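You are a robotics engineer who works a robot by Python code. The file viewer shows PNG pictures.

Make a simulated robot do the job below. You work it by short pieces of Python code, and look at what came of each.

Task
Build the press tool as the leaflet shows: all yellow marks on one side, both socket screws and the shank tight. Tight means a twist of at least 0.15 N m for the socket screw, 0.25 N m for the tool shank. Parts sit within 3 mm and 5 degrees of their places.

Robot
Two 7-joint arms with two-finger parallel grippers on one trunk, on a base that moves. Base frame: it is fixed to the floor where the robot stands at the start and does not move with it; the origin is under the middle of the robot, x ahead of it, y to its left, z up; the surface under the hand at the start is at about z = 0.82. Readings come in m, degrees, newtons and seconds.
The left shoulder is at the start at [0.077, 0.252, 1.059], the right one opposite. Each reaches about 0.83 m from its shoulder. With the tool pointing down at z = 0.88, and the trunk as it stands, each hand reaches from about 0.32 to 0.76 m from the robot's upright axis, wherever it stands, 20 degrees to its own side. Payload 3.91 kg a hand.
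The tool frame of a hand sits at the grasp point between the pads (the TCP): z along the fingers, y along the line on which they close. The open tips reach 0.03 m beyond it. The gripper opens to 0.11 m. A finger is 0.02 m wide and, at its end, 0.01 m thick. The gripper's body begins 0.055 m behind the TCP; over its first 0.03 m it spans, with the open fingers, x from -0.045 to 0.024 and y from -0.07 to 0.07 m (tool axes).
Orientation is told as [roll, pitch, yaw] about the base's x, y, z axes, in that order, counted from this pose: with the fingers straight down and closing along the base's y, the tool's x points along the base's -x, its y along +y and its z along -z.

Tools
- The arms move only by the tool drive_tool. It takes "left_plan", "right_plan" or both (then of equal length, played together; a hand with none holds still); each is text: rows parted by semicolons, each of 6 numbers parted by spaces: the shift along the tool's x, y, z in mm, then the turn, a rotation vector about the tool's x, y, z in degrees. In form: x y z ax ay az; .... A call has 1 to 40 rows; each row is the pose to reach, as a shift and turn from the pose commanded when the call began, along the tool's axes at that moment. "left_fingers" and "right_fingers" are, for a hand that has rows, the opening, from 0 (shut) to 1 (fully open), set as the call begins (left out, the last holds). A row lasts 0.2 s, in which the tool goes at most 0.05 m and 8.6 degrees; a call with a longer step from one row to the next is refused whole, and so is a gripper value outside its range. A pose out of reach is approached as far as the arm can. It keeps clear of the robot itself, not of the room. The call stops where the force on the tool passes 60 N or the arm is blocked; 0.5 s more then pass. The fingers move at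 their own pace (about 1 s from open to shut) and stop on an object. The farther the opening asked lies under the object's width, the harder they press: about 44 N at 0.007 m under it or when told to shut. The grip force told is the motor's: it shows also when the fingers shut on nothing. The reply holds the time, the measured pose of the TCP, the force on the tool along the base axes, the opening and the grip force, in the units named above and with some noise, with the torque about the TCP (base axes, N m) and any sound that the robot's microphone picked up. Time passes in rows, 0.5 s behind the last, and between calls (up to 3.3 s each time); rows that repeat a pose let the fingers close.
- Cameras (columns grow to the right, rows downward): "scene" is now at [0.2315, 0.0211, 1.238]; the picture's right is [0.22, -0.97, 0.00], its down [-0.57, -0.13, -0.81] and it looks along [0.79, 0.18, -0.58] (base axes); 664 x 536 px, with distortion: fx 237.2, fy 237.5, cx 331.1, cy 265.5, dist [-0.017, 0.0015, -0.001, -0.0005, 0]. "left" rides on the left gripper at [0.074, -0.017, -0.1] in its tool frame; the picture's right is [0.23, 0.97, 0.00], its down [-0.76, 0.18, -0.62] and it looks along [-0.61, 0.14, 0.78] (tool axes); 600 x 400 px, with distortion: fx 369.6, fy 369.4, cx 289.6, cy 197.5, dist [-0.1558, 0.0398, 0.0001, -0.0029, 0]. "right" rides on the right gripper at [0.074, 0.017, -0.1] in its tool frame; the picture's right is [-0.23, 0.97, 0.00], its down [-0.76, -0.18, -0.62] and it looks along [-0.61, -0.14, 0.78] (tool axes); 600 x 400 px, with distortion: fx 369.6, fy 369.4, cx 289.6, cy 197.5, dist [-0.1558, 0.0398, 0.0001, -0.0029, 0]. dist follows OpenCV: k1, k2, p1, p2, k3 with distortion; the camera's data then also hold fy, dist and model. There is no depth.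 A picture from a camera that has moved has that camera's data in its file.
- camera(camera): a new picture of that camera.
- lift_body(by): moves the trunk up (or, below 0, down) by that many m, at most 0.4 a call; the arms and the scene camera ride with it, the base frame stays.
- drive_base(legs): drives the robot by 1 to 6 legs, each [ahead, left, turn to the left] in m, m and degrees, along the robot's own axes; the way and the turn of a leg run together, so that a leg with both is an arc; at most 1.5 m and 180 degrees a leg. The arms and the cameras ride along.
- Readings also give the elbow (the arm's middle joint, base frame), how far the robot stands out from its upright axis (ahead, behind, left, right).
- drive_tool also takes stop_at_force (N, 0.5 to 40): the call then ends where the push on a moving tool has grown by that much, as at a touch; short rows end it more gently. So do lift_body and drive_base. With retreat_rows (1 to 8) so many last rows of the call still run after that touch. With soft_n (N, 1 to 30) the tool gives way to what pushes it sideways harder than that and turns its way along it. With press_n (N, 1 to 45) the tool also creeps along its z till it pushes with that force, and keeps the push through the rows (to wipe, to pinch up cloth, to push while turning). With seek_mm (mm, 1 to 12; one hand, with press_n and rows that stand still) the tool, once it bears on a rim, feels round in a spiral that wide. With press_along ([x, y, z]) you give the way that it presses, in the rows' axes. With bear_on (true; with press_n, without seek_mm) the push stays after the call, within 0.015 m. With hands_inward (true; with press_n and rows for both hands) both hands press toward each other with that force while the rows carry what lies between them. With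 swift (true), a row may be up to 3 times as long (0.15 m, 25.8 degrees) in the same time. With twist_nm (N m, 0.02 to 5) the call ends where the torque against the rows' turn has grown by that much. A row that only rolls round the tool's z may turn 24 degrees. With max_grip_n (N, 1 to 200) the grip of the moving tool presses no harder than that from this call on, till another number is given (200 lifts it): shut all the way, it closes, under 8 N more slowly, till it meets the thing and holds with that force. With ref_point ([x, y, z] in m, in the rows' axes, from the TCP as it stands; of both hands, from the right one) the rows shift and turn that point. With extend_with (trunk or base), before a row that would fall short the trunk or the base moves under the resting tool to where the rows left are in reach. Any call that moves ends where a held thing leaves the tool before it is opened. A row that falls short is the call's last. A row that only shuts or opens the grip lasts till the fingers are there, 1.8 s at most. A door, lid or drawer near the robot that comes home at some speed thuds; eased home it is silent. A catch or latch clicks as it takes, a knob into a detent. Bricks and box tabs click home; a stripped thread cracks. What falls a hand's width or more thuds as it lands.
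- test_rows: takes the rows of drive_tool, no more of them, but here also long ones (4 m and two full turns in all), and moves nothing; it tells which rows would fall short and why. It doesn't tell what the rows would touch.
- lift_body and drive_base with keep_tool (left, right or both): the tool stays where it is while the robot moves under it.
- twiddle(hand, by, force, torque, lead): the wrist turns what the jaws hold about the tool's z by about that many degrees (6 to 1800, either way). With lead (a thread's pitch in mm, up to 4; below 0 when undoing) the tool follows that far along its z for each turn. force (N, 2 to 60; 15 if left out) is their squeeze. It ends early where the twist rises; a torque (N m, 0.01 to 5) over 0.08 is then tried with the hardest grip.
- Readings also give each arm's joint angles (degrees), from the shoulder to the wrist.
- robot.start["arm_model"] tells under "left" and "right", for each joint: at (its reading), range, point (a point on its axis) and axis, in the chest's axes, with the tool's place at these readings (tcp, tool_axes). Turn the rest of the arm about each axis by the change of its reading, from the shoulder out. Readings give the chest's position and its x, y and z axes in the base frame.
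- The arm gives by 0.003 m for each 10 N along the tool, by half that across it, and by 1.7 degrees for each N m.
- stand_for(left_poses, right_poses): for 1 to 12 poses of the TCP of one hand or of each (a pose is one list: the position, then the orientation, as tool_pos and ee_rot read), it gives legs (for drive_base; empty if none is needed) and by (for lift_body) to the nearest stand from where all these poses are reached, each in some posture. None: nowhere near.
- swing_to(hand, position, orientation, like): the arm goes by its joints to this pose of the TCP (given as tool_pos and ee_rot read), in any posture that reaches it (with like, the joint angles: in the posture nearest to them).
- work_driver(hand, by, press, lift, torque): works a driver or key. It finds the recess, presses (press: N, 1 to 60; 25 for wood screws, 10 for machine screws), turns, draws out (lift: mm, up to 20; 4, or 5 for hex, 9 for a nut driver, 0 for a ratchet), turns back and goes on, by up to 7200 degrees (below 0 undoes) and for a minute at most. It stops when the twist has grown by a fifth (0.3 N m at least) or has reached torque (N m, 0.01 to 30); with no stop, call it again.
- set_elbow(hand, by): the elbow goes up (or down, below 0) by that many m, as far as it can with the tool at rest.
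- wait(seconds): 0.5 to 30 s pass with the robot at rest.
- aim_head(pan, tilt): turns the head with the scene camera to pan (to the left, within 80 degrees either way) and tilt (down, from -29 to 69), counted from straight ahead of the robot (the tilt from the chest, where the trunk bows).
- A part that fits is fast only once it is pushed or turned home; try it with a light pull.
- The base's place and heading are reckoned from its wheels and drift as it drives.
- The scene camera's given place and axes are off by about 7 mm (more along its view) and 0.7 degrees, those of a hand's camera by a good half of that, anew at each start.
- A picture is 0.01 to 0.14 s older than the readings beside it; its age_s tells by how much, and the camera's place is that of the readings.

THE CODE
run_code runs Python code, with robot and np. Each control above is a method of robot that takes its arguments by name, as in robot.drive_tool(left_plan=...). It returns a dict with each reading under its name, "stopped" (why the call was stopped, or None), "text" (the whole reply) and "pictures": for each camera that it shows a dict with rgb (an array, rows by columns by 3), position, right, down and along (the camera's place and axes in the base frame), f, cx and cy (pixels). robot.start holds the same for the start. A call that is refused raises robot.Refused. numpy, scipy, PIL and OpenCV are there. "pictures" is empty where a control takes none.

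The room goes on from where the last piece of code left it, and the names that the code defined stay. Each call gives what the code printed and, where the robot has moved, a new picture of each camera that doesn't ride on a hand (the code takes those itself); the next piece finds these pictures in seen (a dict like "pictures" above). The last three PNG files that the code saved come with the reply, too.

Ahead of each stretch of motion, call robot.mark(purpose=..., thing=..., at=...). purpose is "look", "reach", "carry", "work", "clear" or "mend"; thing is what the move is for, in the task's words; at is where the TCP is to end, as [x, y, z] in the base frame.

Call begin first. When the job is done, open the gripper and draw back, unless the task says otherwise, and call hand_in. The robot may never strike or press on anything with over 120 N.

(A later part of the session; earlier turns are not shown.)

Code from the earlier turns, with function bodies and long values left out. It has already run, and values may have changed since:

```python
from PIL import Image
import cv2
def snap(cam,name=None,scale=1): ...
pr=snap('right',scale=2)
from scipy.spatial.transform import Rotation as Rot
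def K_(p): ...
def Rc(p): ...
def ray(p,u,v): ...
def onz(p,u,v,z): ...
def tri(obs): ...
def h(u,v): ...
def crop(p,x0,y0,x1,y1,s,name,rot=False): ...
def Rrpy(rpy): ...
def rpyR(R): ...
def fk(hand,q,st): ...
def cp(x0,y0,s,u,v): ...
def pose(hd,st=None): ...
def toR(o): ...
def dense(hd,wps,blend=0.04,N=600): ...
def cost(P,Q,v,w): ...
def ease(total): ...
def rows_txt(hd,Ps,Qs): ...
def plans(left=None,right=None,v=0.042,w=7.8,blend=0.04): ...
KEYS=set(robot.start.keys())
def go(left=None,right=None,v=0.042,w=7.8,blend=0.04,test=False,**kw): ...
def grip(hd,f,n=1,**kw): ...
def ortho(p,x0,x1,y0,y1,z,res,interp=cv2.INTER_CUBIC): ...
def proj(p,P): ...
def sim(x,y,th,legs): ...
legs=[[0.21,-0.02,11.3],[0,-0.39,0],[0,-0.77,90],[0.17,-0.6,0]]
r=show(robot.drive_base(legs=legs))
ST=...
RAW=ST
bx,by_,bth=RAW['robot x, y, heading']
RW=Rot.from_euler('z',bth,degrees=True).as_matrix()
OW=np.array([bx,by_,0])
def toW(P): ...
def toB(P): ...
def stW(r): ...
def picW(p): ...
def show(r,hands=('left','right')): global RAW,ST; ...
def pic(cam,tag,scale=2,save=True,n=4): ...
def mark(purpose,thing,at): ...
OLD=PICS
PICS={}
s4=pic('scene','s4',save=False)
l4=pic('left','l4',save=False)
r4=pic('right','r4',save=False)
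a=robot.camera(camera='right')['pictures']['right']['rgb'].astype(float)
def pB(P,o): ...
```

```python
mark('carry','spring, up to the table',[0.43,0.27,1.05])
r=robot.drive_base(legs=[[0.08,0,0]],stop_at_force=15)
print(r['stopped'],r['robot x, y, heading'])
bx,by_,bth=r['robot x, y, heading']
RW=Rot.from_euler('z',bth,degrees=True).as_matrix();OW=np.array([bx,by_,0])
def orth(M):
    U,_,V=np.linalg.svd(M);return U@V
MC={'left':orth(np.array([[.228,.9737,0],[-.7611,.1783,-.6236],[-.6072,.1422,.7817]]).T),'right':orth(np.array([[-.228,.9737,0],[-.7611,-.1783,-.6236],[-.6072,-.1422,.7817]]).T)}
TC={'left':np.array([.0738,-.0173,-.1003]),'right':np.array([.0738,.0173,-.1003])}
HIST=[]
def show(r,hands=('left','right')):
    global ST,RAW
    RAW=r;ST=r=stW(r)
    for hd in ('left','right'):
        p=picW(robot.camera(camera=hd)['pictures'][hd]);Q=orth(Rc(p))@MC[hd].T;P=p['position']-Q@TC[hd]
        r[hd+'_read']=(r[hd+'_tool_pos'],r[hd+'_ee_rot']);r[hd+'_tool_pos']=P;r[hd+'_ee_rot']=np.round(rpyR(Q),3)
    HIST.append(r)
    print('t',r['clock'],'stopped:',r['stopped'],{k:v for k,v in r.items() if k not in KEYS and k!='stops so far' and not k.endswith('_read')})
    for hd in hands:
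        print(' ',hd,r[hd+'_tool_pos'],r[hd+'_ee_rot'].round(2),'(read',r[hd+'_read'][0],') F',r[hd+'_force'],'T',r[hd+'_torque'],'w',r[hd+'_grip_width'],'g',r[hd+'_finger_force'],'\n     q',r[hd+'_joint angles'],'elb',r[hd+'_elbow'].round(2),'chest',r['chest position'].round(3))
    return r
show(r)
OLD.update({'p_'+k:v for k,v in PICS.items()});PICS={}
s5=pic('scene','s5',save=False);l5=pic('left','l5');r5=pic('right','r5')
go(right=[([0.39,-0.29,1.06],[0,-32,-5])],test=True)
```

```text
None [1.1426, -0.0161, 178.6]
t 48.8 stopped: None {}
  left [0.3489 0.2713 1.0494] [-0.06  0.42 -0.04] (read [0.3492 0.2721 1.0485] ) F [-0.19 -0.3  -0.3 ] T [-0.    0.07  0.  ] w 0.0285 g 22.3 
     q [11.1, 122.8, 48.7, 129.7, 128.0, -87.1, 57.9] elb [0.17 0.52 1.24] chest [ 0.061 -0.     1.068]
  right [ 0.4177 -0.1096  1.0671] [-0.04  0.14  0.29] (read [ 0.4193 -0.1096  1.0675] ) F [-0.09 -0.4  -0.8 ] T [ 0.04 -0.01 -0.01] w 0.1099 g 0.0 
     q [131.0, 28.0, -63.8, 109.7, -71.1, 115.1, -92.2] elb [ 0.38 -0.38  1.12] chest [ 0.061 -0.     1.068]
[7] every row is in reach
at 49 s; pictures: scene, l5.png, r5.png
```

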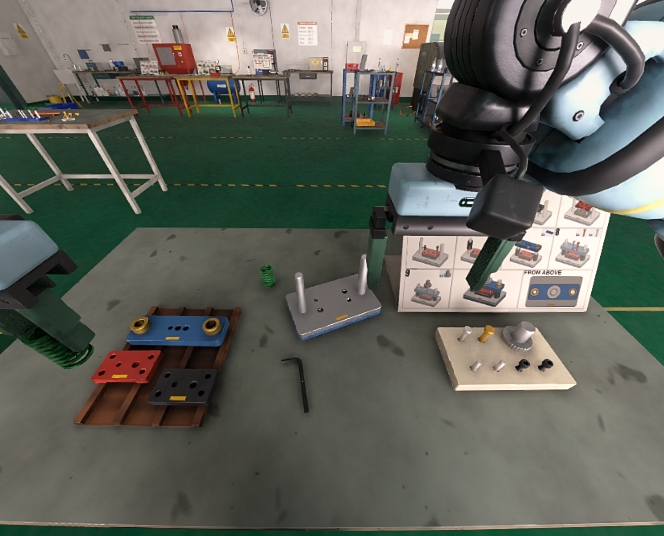

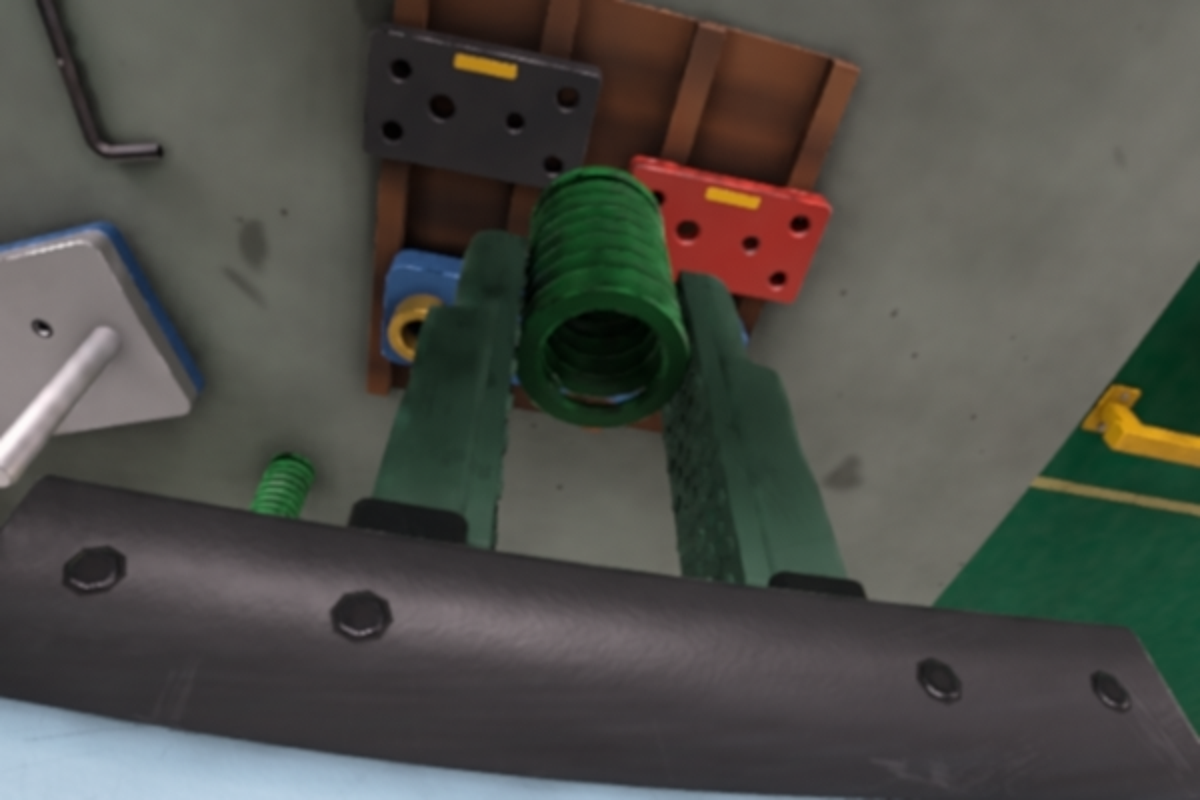

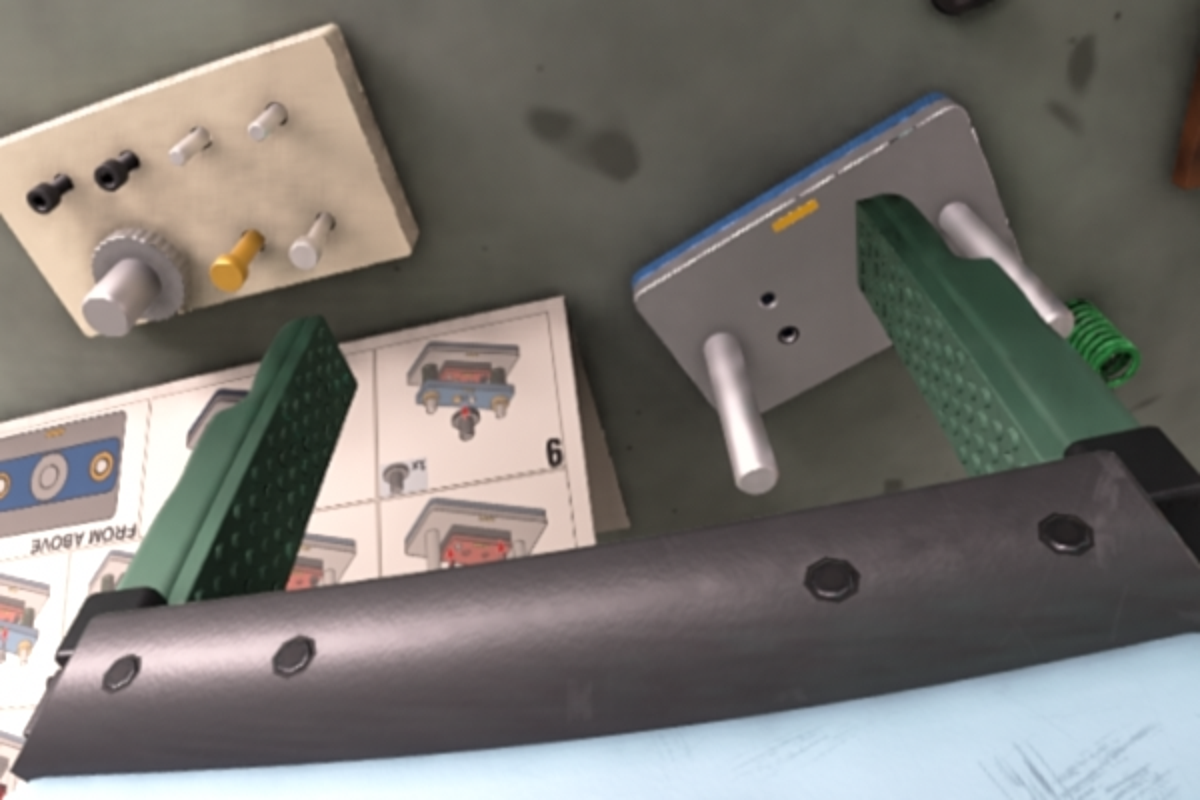

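```python
mark('look','leaflet',[0.43,-0.285,1.05])
go(right=[([0.43,-0.285,1.05],[0,-39,0])])
r6=pic('right','r6',save=False,n=8);s6=pic('scene','s6',save=False,n=8)
crop(r6,0,0,600,340,3,'a',rot=True)
```

```text
t 50.8 stopped: None {"right joints allow a turn about the tool's z of": [280.0, -60.0]}
  right [ 0.4293 -0.2851  1.0515] [  0.24 -38.97  -0.11] (read [ 0.4293 -0.2846  1.051 ] ) F [-0.32  0.89 -0.5 ] T [-0.02 -0.02  0.02] w 0.1099 g 0.0 
     q [138.7, 72.1, -73.9, 140.8, -98.7, 91.7, -112.1] elb [ 0.2  -0.56  1.1 ] chest [0.06  0.    1.069]
at 51 s; pictures: scene, a.png
```

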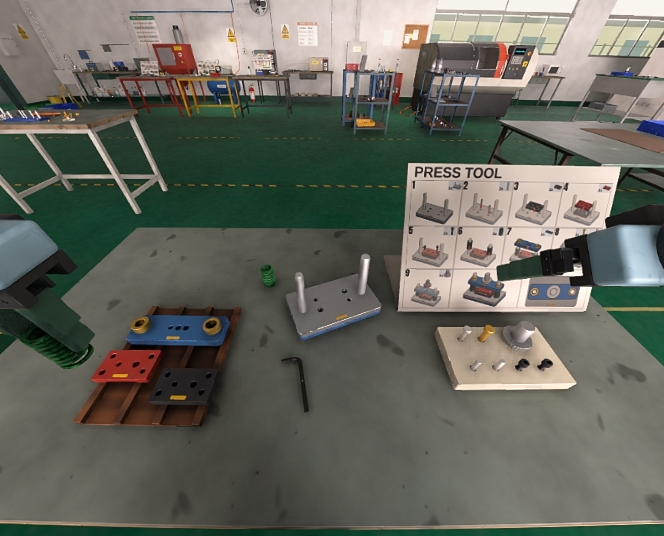

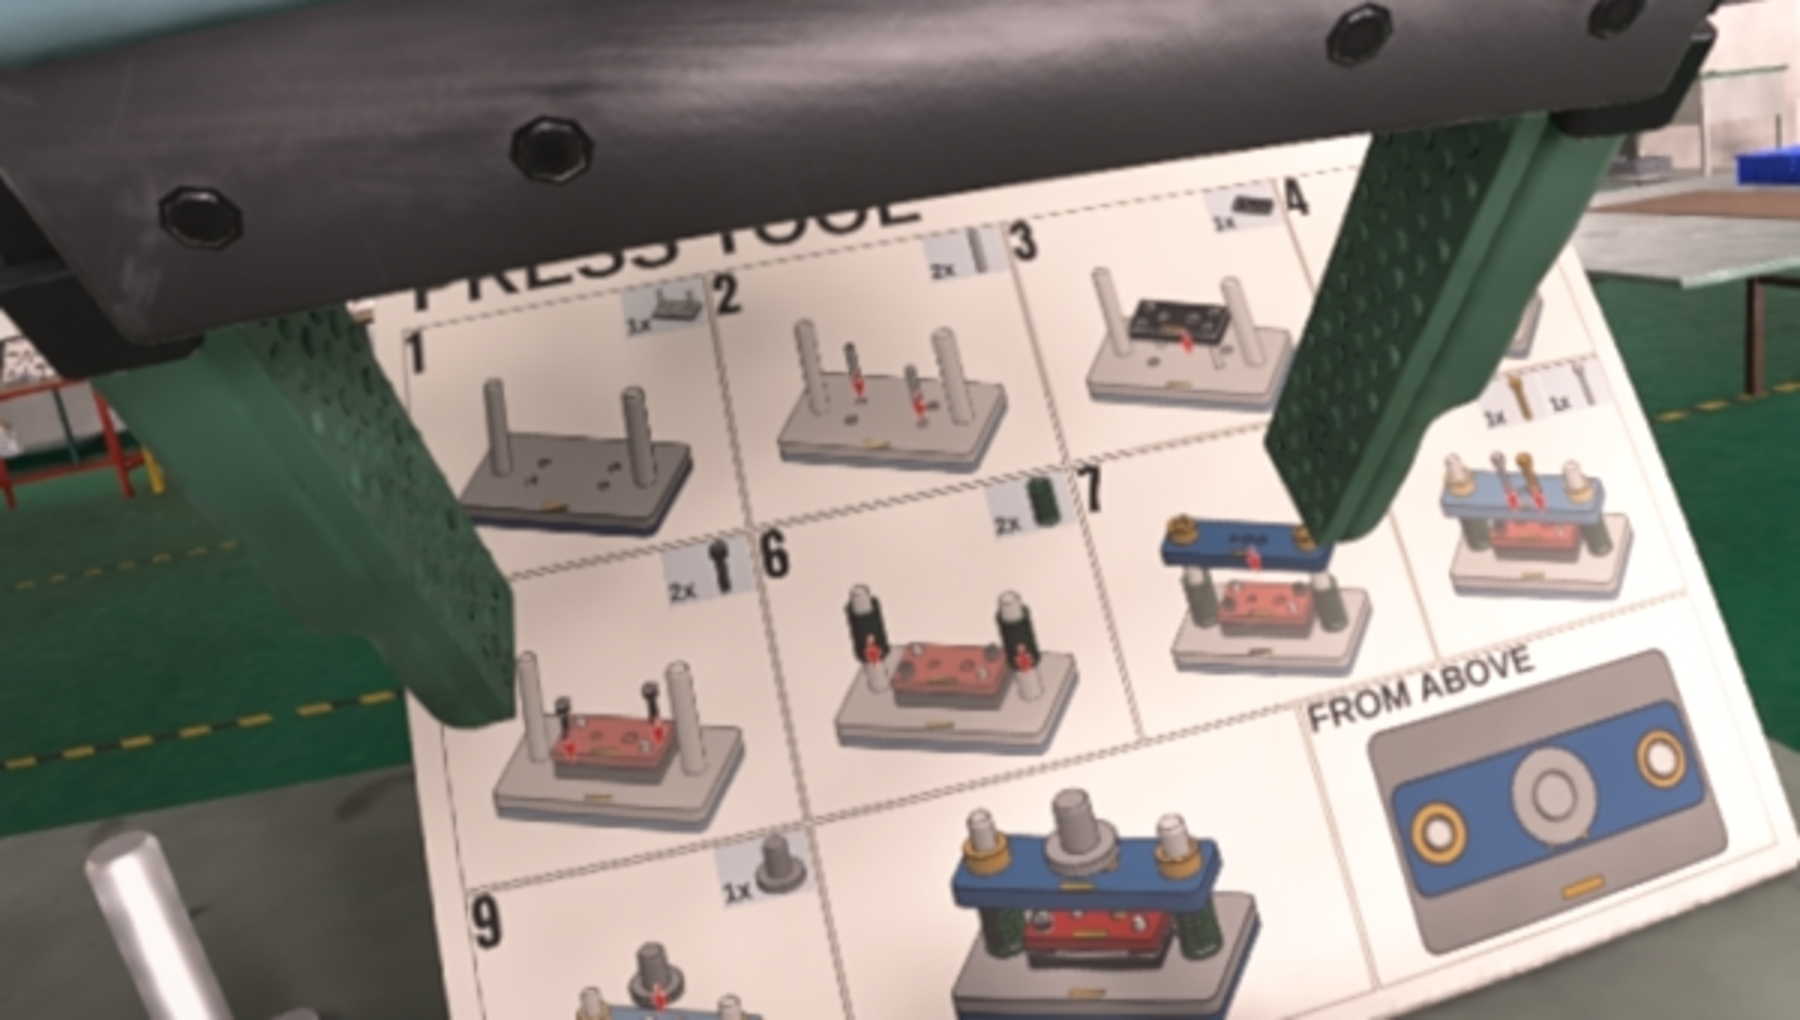

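```python
crop(r6,150,150,450,290,6,'a',rot=True);crop(r6,30,0,450,230,4,'b',rot=True);crop(s6,500,170,620,270,10,'c')
```

```text
at 51 s; pictures: a.png, b.png, c.png
```

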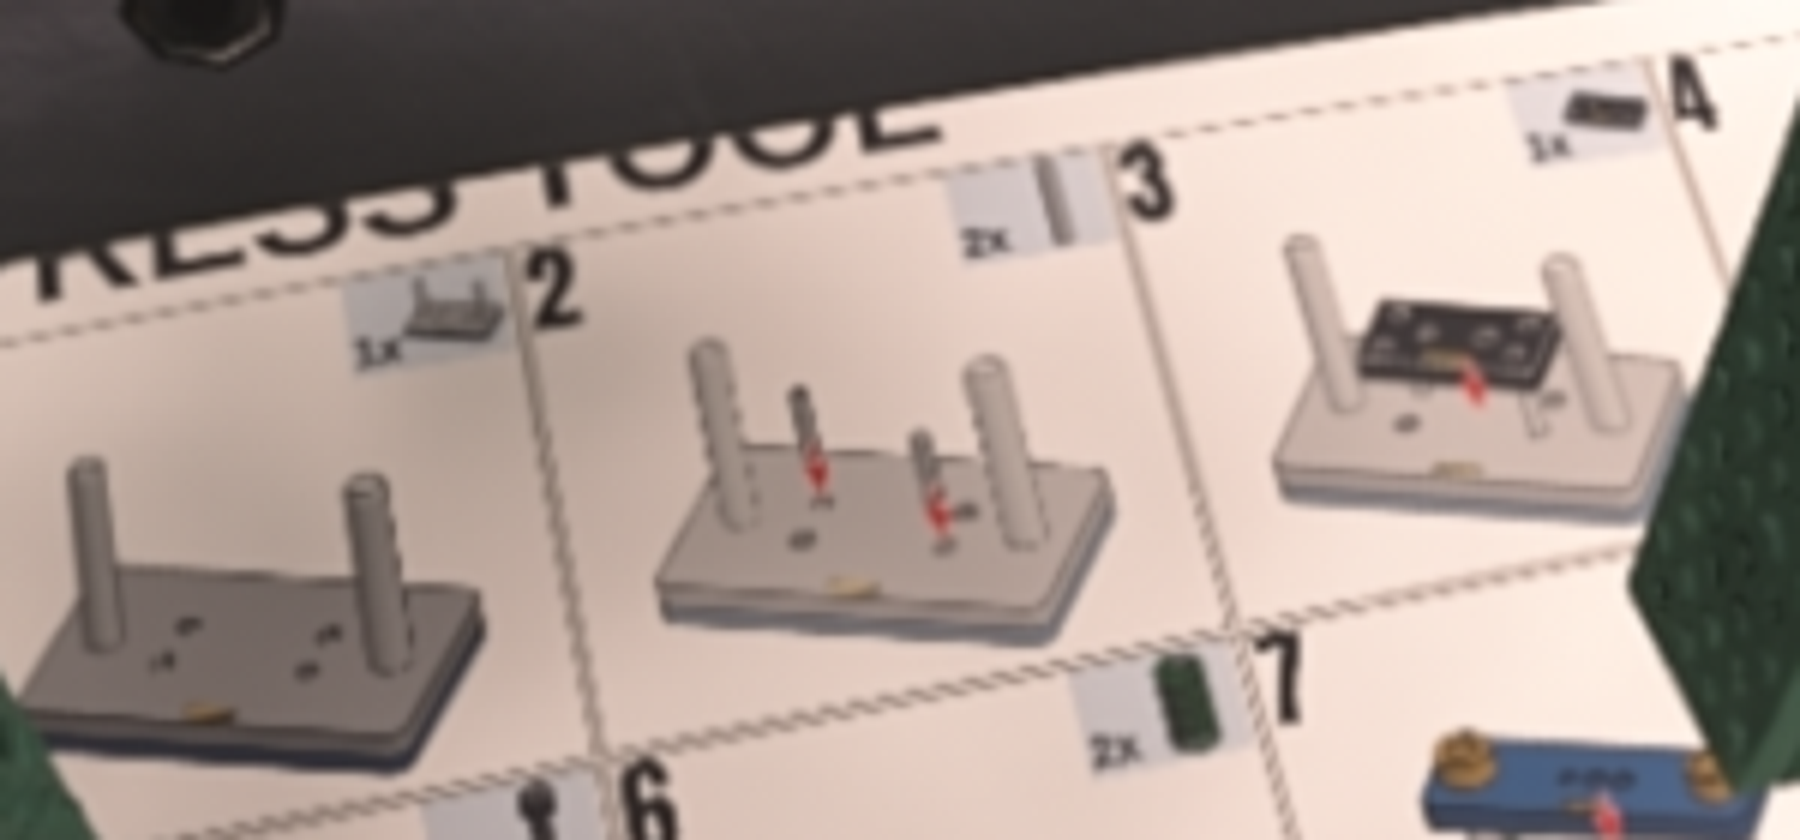

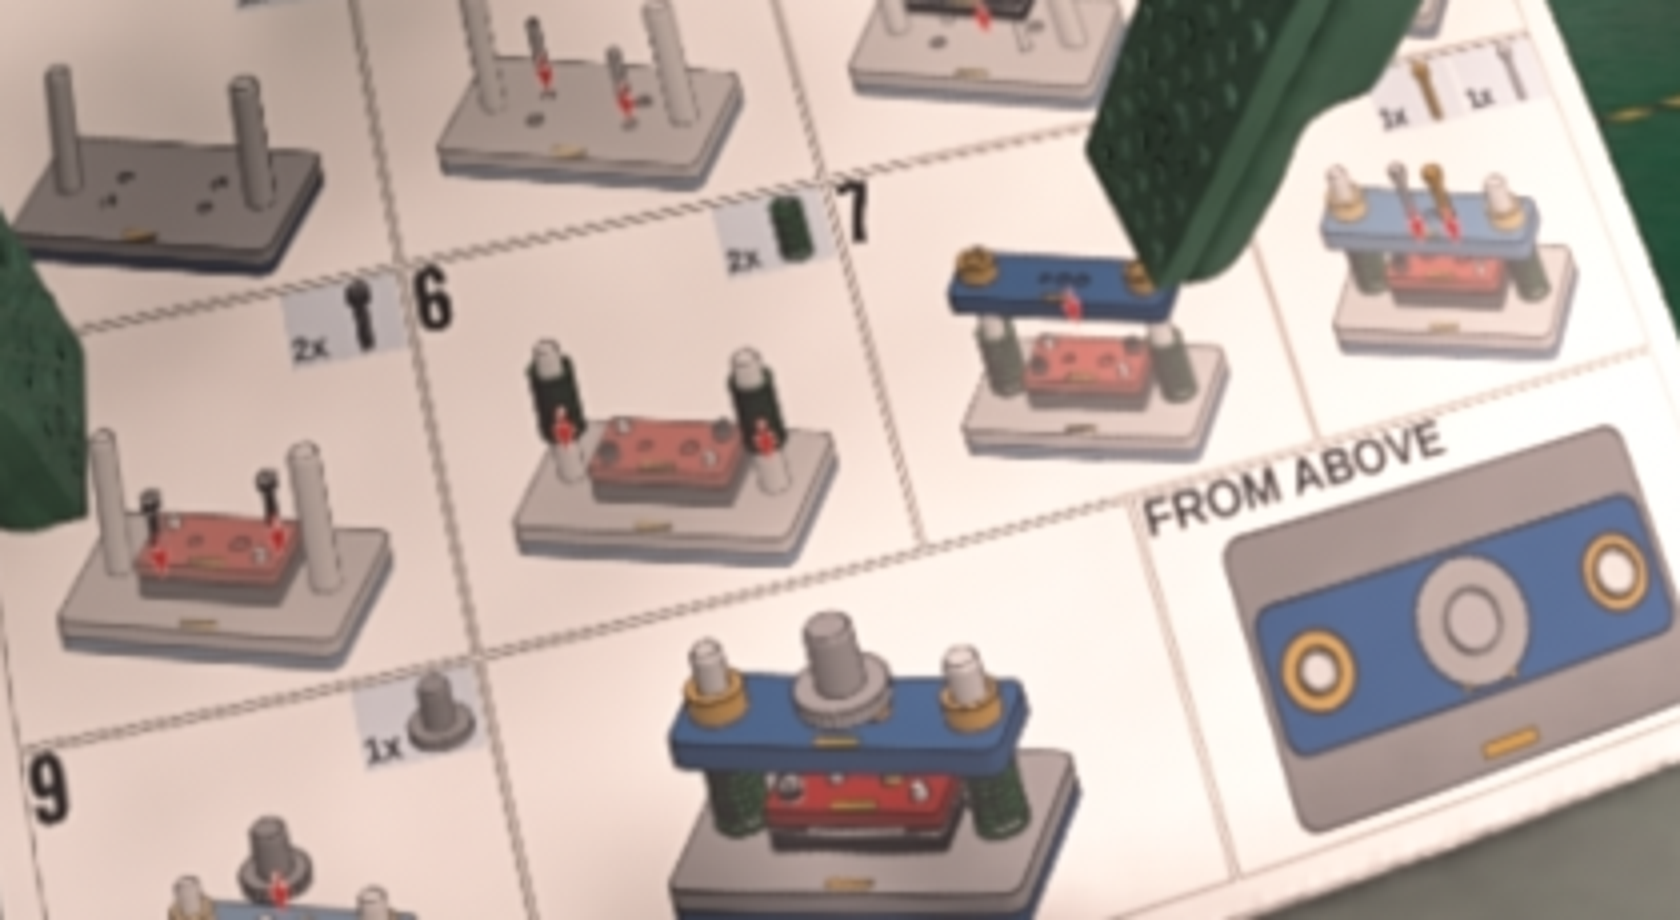

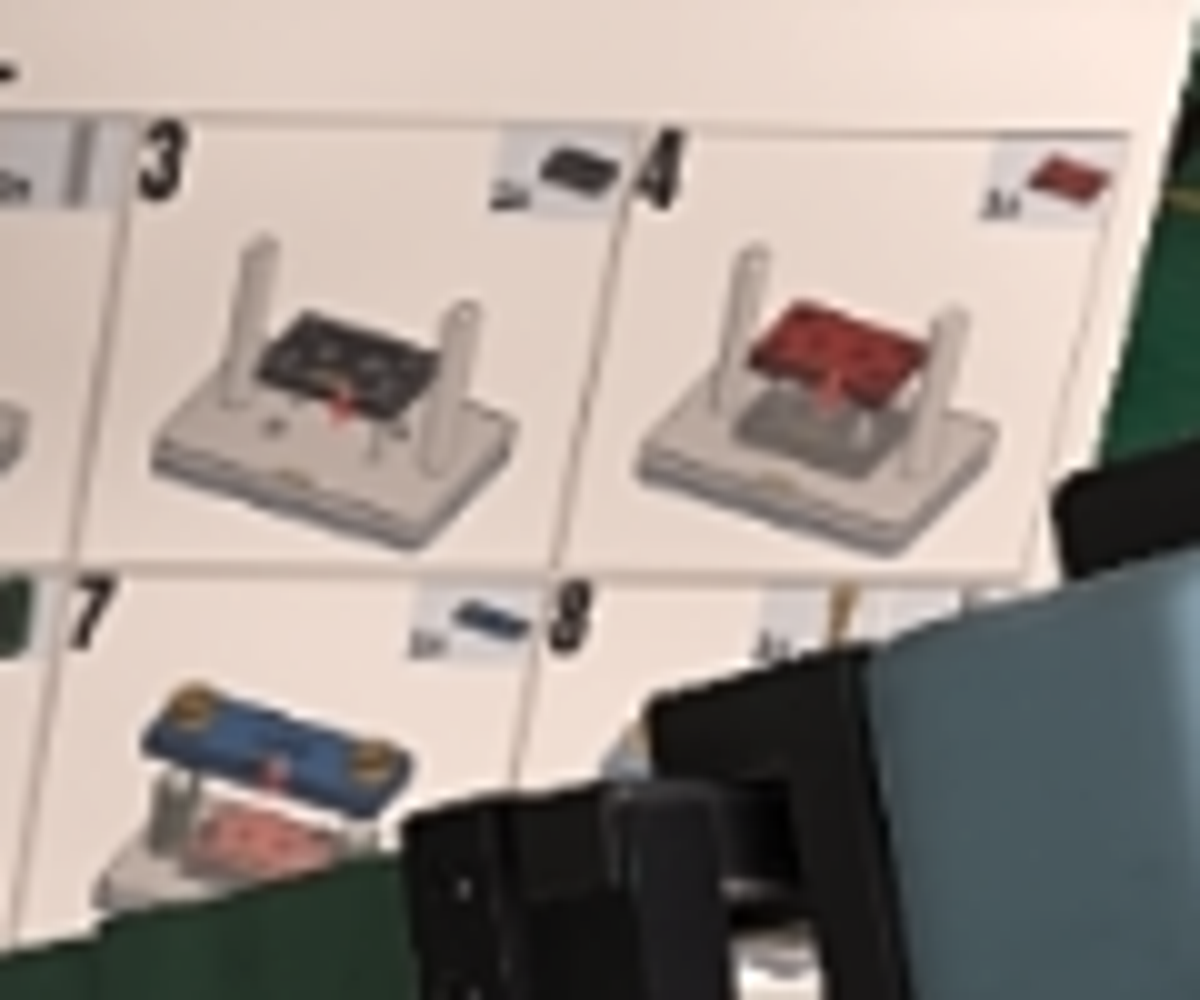

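```python
crop(s6,250,245,390,350,9,'a');crop(s6,70,300,250,435,7,'b');crop(s6,430,310,585,400,8,'c')
```

```text
at 51 s; pictures: a.png, b.png, c.png
```

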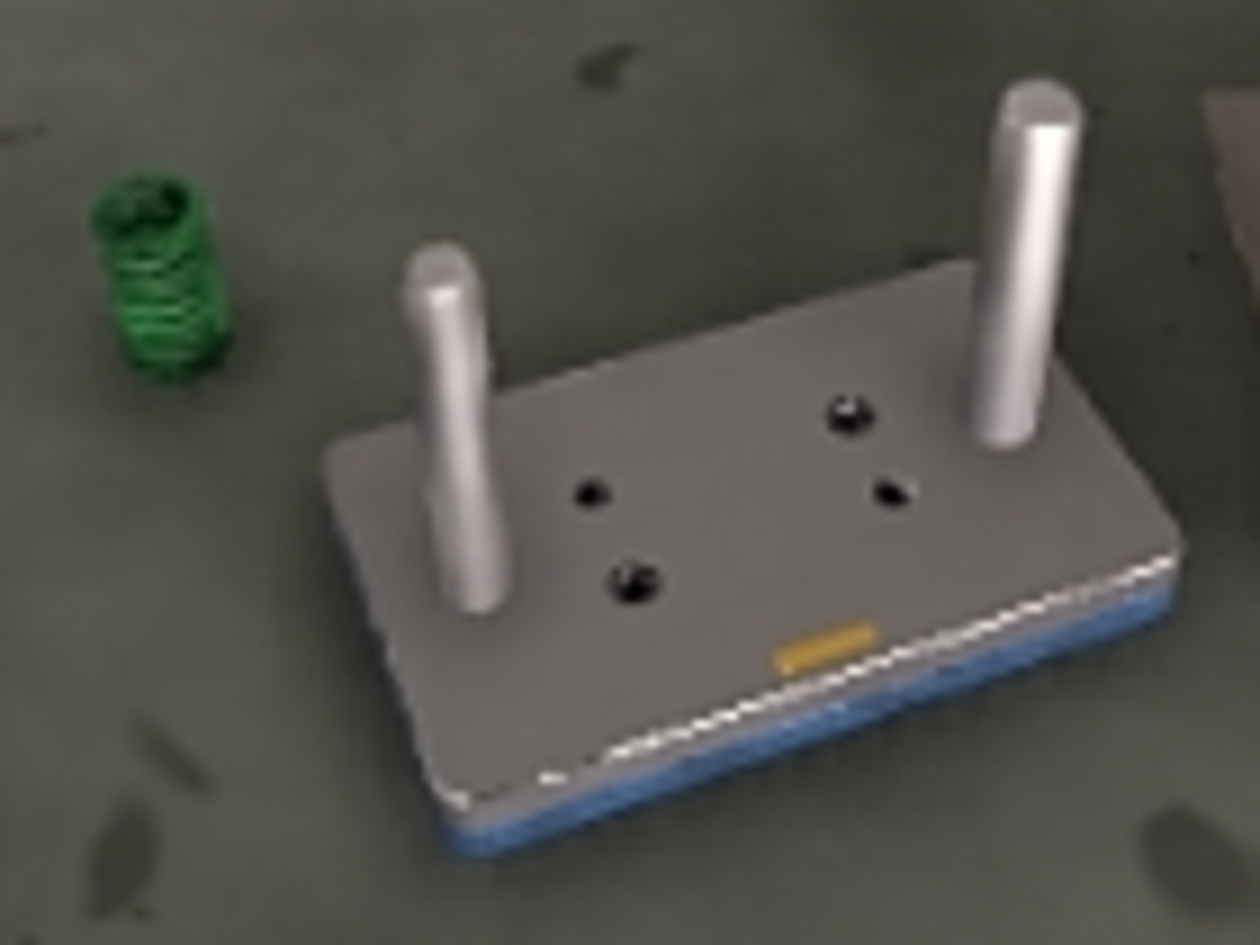

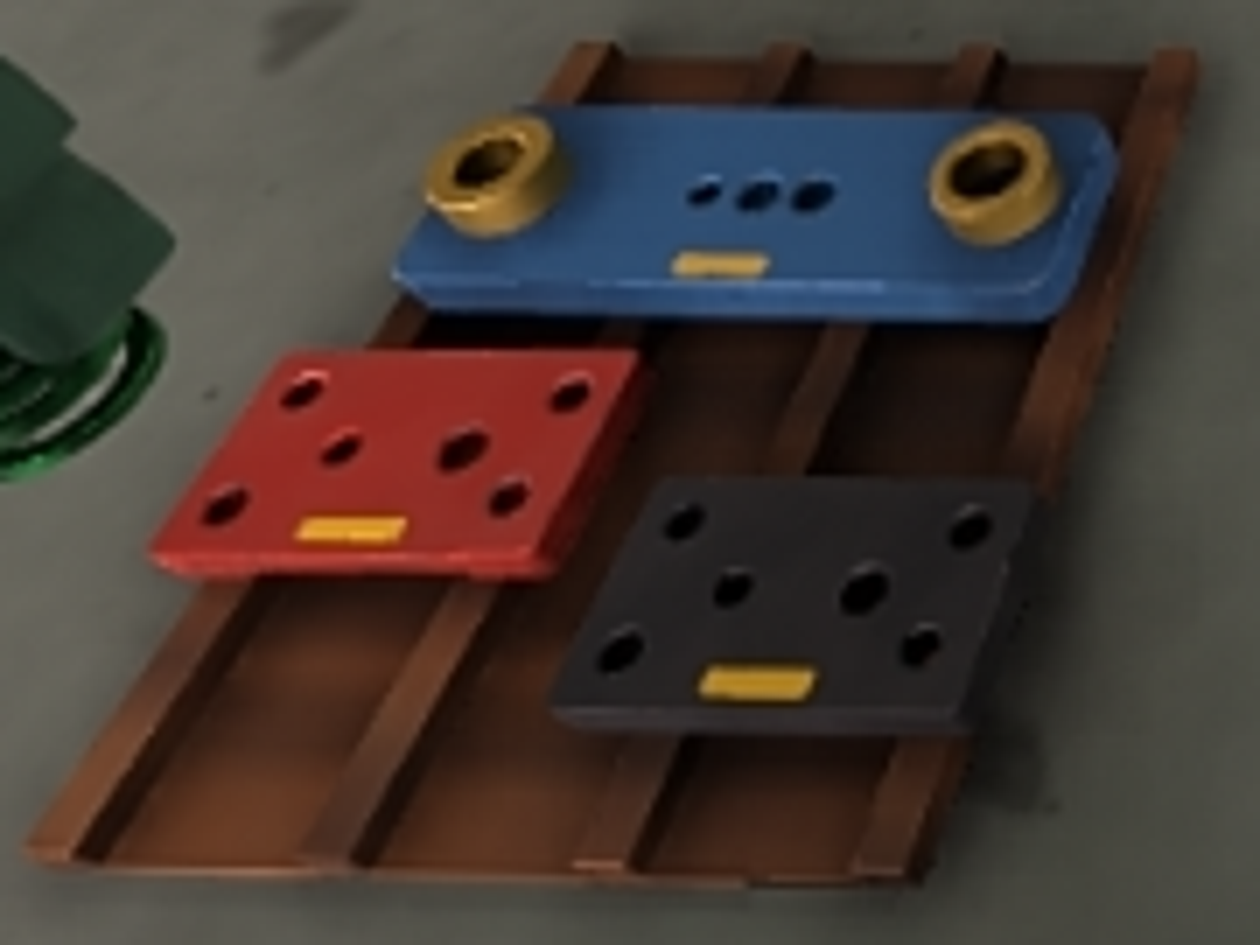

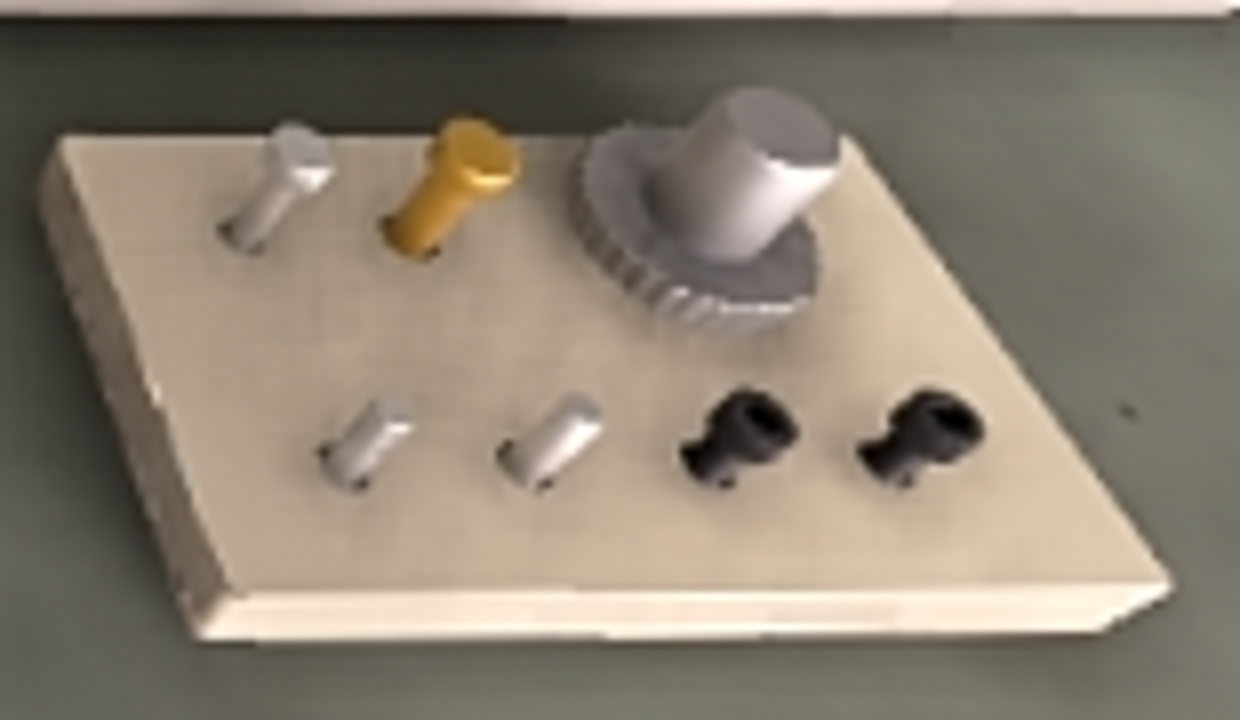

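```python
for n,uv,z in [('d1top',(256,130),.862),('d1bot',(277,113),.84),('d2top',(177,155),.862),('d2bot',(199,139),.84),('blkcorner',(326,35),.84),('blkcorner b',(334,24),.82),('hFR',(768,299),.842),('hBR',(788,334),.842),('pRtop',(757,477),.93),('pRbot',(722,350),.842)]: print(n,onz(r5,*h(*uv),z))
for n,uv,z in [('d1top',cp(430,310,8,392,413),.862),('d1bot',cp(430,310,8,345,462),.84),('hFR',cp(250,245,9,893,493),.842),('hBR',cp(250,245,9,850,414),.842),('hFL',cp(250,245,9,635,583),.842),('hBL',cp(250,245,9,591,494),.842),('spr2',cp(250,245,9,148,208),.861),('trayFR',cp(70,300,7,1195,52),.83)]: print(n,onz(s6,*uv,z))
wr=[([0.40,-0.225,0.96],-69)];wl=[([0.55,0.24,1.0],None),([0.60,0.235,0.94],-69)]
go(left=wl,right=wr,test=True)
```

```text
d1top [ 0.4088 -0.2492  0.862 ]
d1bot [ 0.4089 -0.2474  0.84  ]
d2top [ 0.4093 -0.2895  0.862 ]
d2bot [ 0.4099 -0.2891  0.84  ]
blkcorner [ 0.3832 -0.2121  0.84  ]
blkcorner b [ 0.382 -0.214  0.82 ]
hFR [ 0.5556 -0.0417  0.842 ]
hBR [ 0.5798 -0.0326  0.842 ]
pRtop [ 0.5922 -0.0667  0.93  ]
pRbot [ 0.5825 -0.0688  0.842 ]
d1top [ 0.4064 -0.2347  0.862 ]
d1bot [ 0.4065 -0.2342  0.84  ]
hFR [ 0.5506 -0.0348  0.842 ]
hBR [ 0.5752 -0.0257  0.842 ]
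hFL [0.5244 0.0243 0.842 ]
hBL [0.55   0.0355 0.842 ]
spr2 [0.6271 0.1513 0.861 ]
trayFR [0.5386 0.1929 0.83  ]
[12, 12] every row is in reach
at 51 s; pictures: scene
```

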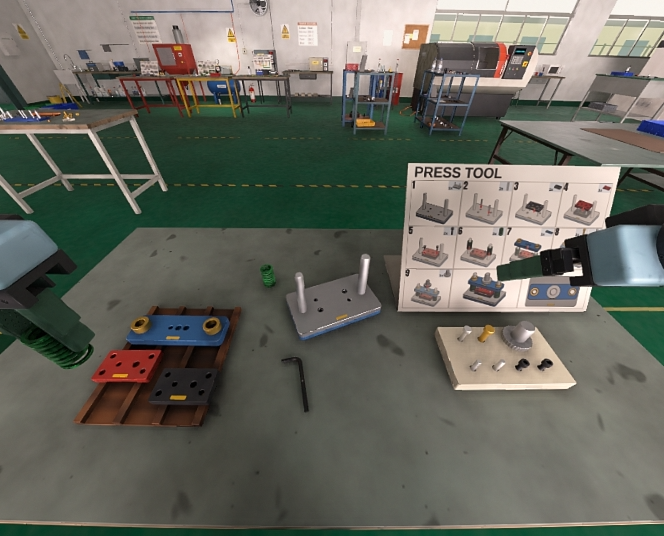

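```python
wr=[([0.405,-0.235,0.955],-69)];wl=[([0.56,0.24,1.0],None),([0.61,0.235,0.94],-69)]
mark('reach','first dowel pin (the left hand parks the spring)',[0.408,-0.243,0.88])
go(left=wl,right=wr,right_fingers=0.3)
s7=pic('scene','s7',save=False);l7=pic('left','l7');r7=pic('right','r7')
```

```text
t 53.6 stopped: None {"left joints allow a turn about the tool's z of": [140.0, -200.0], "right joints allow a turn about the tool's z of": [210.0, -130.0]}
  left [0.6104 0.2337 0.94  ] [  0.09  -0.11 -69.08] (read [0.6097 0.2339 0.9412] ) F [ 0.41 -0.59 -1.1 ] T [0.01 0.01 0.03] w 0.0285 g 21.8 
     q [-40.2, 146.6, 73.8, 77.0, 105.5, -86.9, -28.3] elb [0.36 0.41 1.14] chest [ 0.06  -0.     1.069]
  right [ 0.4043 -0.2357  0.9546] [  0.2   -0.05 -69.1 ] (read [ 0.4058 -0.235   0.9525] ) F [ 0.72 -0.88  1.4 ] T [ 0.   -0.02 -0.01] w 0.0326 g 0.1 
     q [128.3, 56.9, -79.8, 127.6, -78.4, 99.8, -38.6] elb [ 0.28 -0.51  1.09] chest [ 0.06  -0.     1.069]
at 54 s; pictures: scene, l7.png, r7.png
```

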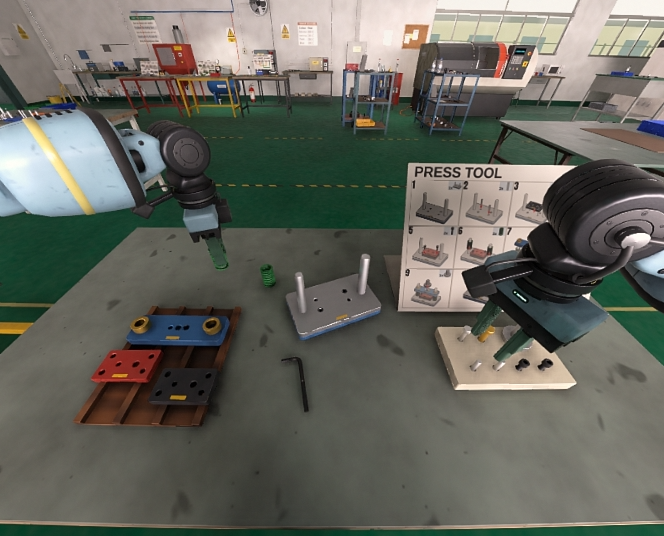

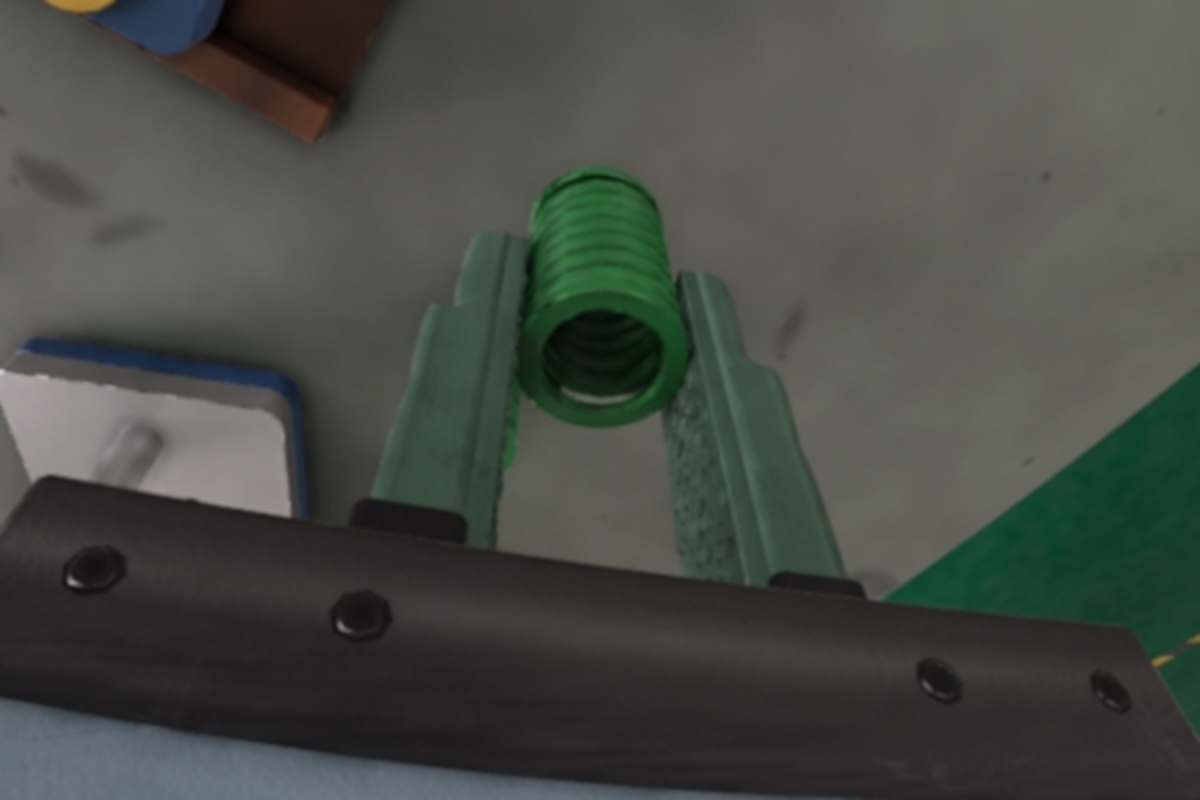

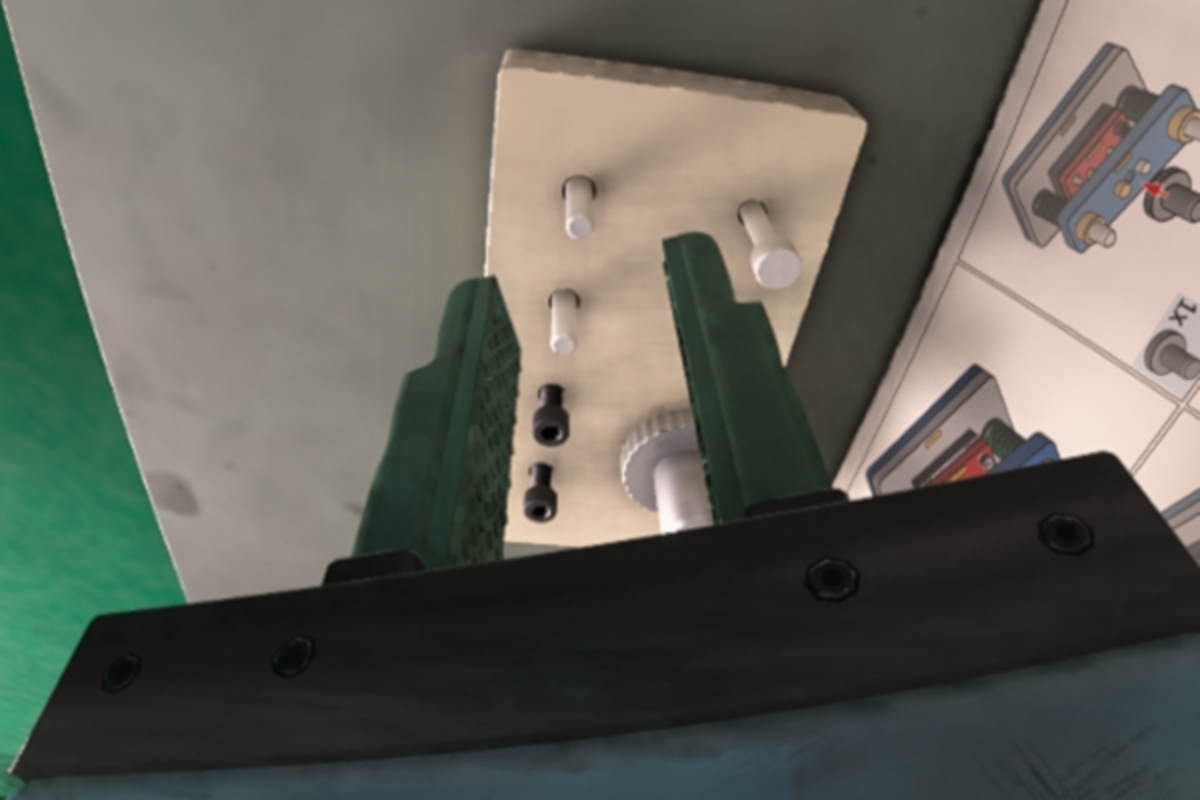

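```python
PICS['r4']=OLD['p_r4'];PICS['l4']=OLD['p_l4'];PICS['s4']=OLD['p_s4']
def tiles(items,name='a',half=12,s=10,cols=6):
    T=[]
    for tag,lab,u,v in items:
        p=PICS[tag];n=2*half*s
        M=np.array([[1/s,0,u-(n/2-.5)/s],[0,1/s,v-(n/2-.5)/s]])
        t=cv2.warpAffine(p['rgb'],M,(n,n),flags=cv2.INTER_CUBIC|cv2.WARP_INVERSE_MAP).astype(float)
        lo,hi=np.percentile(t,[0.5,99.5]);t=np.clip((t-lo)/(hi-lo+1e-6)*255,0,255).astype(np.uint8).copy()
        c=n//2;cv2.line(t,(c-5,c),(c+5,c),(0,255,255),1);cv2.line(t,(c,c-5),(c,c+5),(0,255,255),1)
        cv2.putText(t,tag+' '+lab,(3,14),0,0.5,(255,0,255),1);cv2.rectangle(t,(0,0),(n-1,n-1),(0,0,0),1);T.append(t)
    while len(T)%cols: T.append(np.zeros_like(T[0]))
    Image.fromarray(np.vstack([np.hstack(T[i:i+cols]) for i in range(0,len(T),cols)])).save(name+'.png')
def blob(tag,u,v,r=4,sign=-1,fr=0.4):
    g=cv2.GaussianBlur(PICS[tag]['rgb'].astype(np.float32).mean(2),(0,0),0.5)
    for it in range(4):
        n=2*r+5;t=cv2.getRectSubPix(g,(n,n),(float(u),float(v)))*sign
        yy,xx=np.mgrid[:n,:n]-(n-1)/2;rr=np.hypot(xx,yy)
        t=t-np.median(t[(rr>r)&(rr<r+2)]);m=rr<=r
        w=np.clip(t-fr*t[m].max(),0,0.3*t[m].max())*m
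        u+=(w*xx).sum()/w.sum();v+=(w*yy).sum()/w.sum()
    return u,v
OBS={}
def add(tag,d,r=None,conv=h):
    out=[]
    for k,uv in d.items():
        uv=conv(*uv)
        if r: uv=blob(tag,*uv,r=abs(r),sign=-1 if r>0 else 1)
        OBS[(tag,k)]=np.array(uv);out.append((tag,k,*uv))
    return out
I=[]
I+=add('r7',dict(d1=(579,226),d2=(562,344),sc1=(550,433),sc2=(539,511),ps=(777,268),g1=(960,261),arr9=(1154,189)))
I+=add('r7',dict(k1=(921,12),k2=(873,160)),r=4)
I+=add('r5',dict(d1=(256,131),d2=(176,156),sc1=(108,177),sc2=(40,200),ps=(304,254),g1=(377,350),arr9=(466,413),g2=(567,469),g3=(381,502)))
I+=add('r5',dict(k1=(485,247),k2=(372,278),k3=(540,68),k4=(1117,16),k5=(632,447)),r=3)
I+=add('r5',dict(hFR=(768,299),hBR=(788,334)),r=6)
I+=add('r4',dict(d1=(334,290),d2=(261,309),sc1=(197,321),sc2=(132,337),ps=(375,394)))
I+=add('r4',dict(k4=(1094,173),k6=(365,3)),r=3)
I+=add('r4',dict(hFR=(779,415),hBR=(796,442),hFL=(881,359),hBL=(899,392)),r=6)
def r6c(u,v): return (599-((u+.5)/3-.5),339-((v+.5)/3-.5))
I+=add('r6',dict(arr9=(659,998),g2=(467,890),g3=(808,822)),conv=r6c)
tiles(I,cols=7,half=10)
```

```text
at 54 s; pictures: a.png
```

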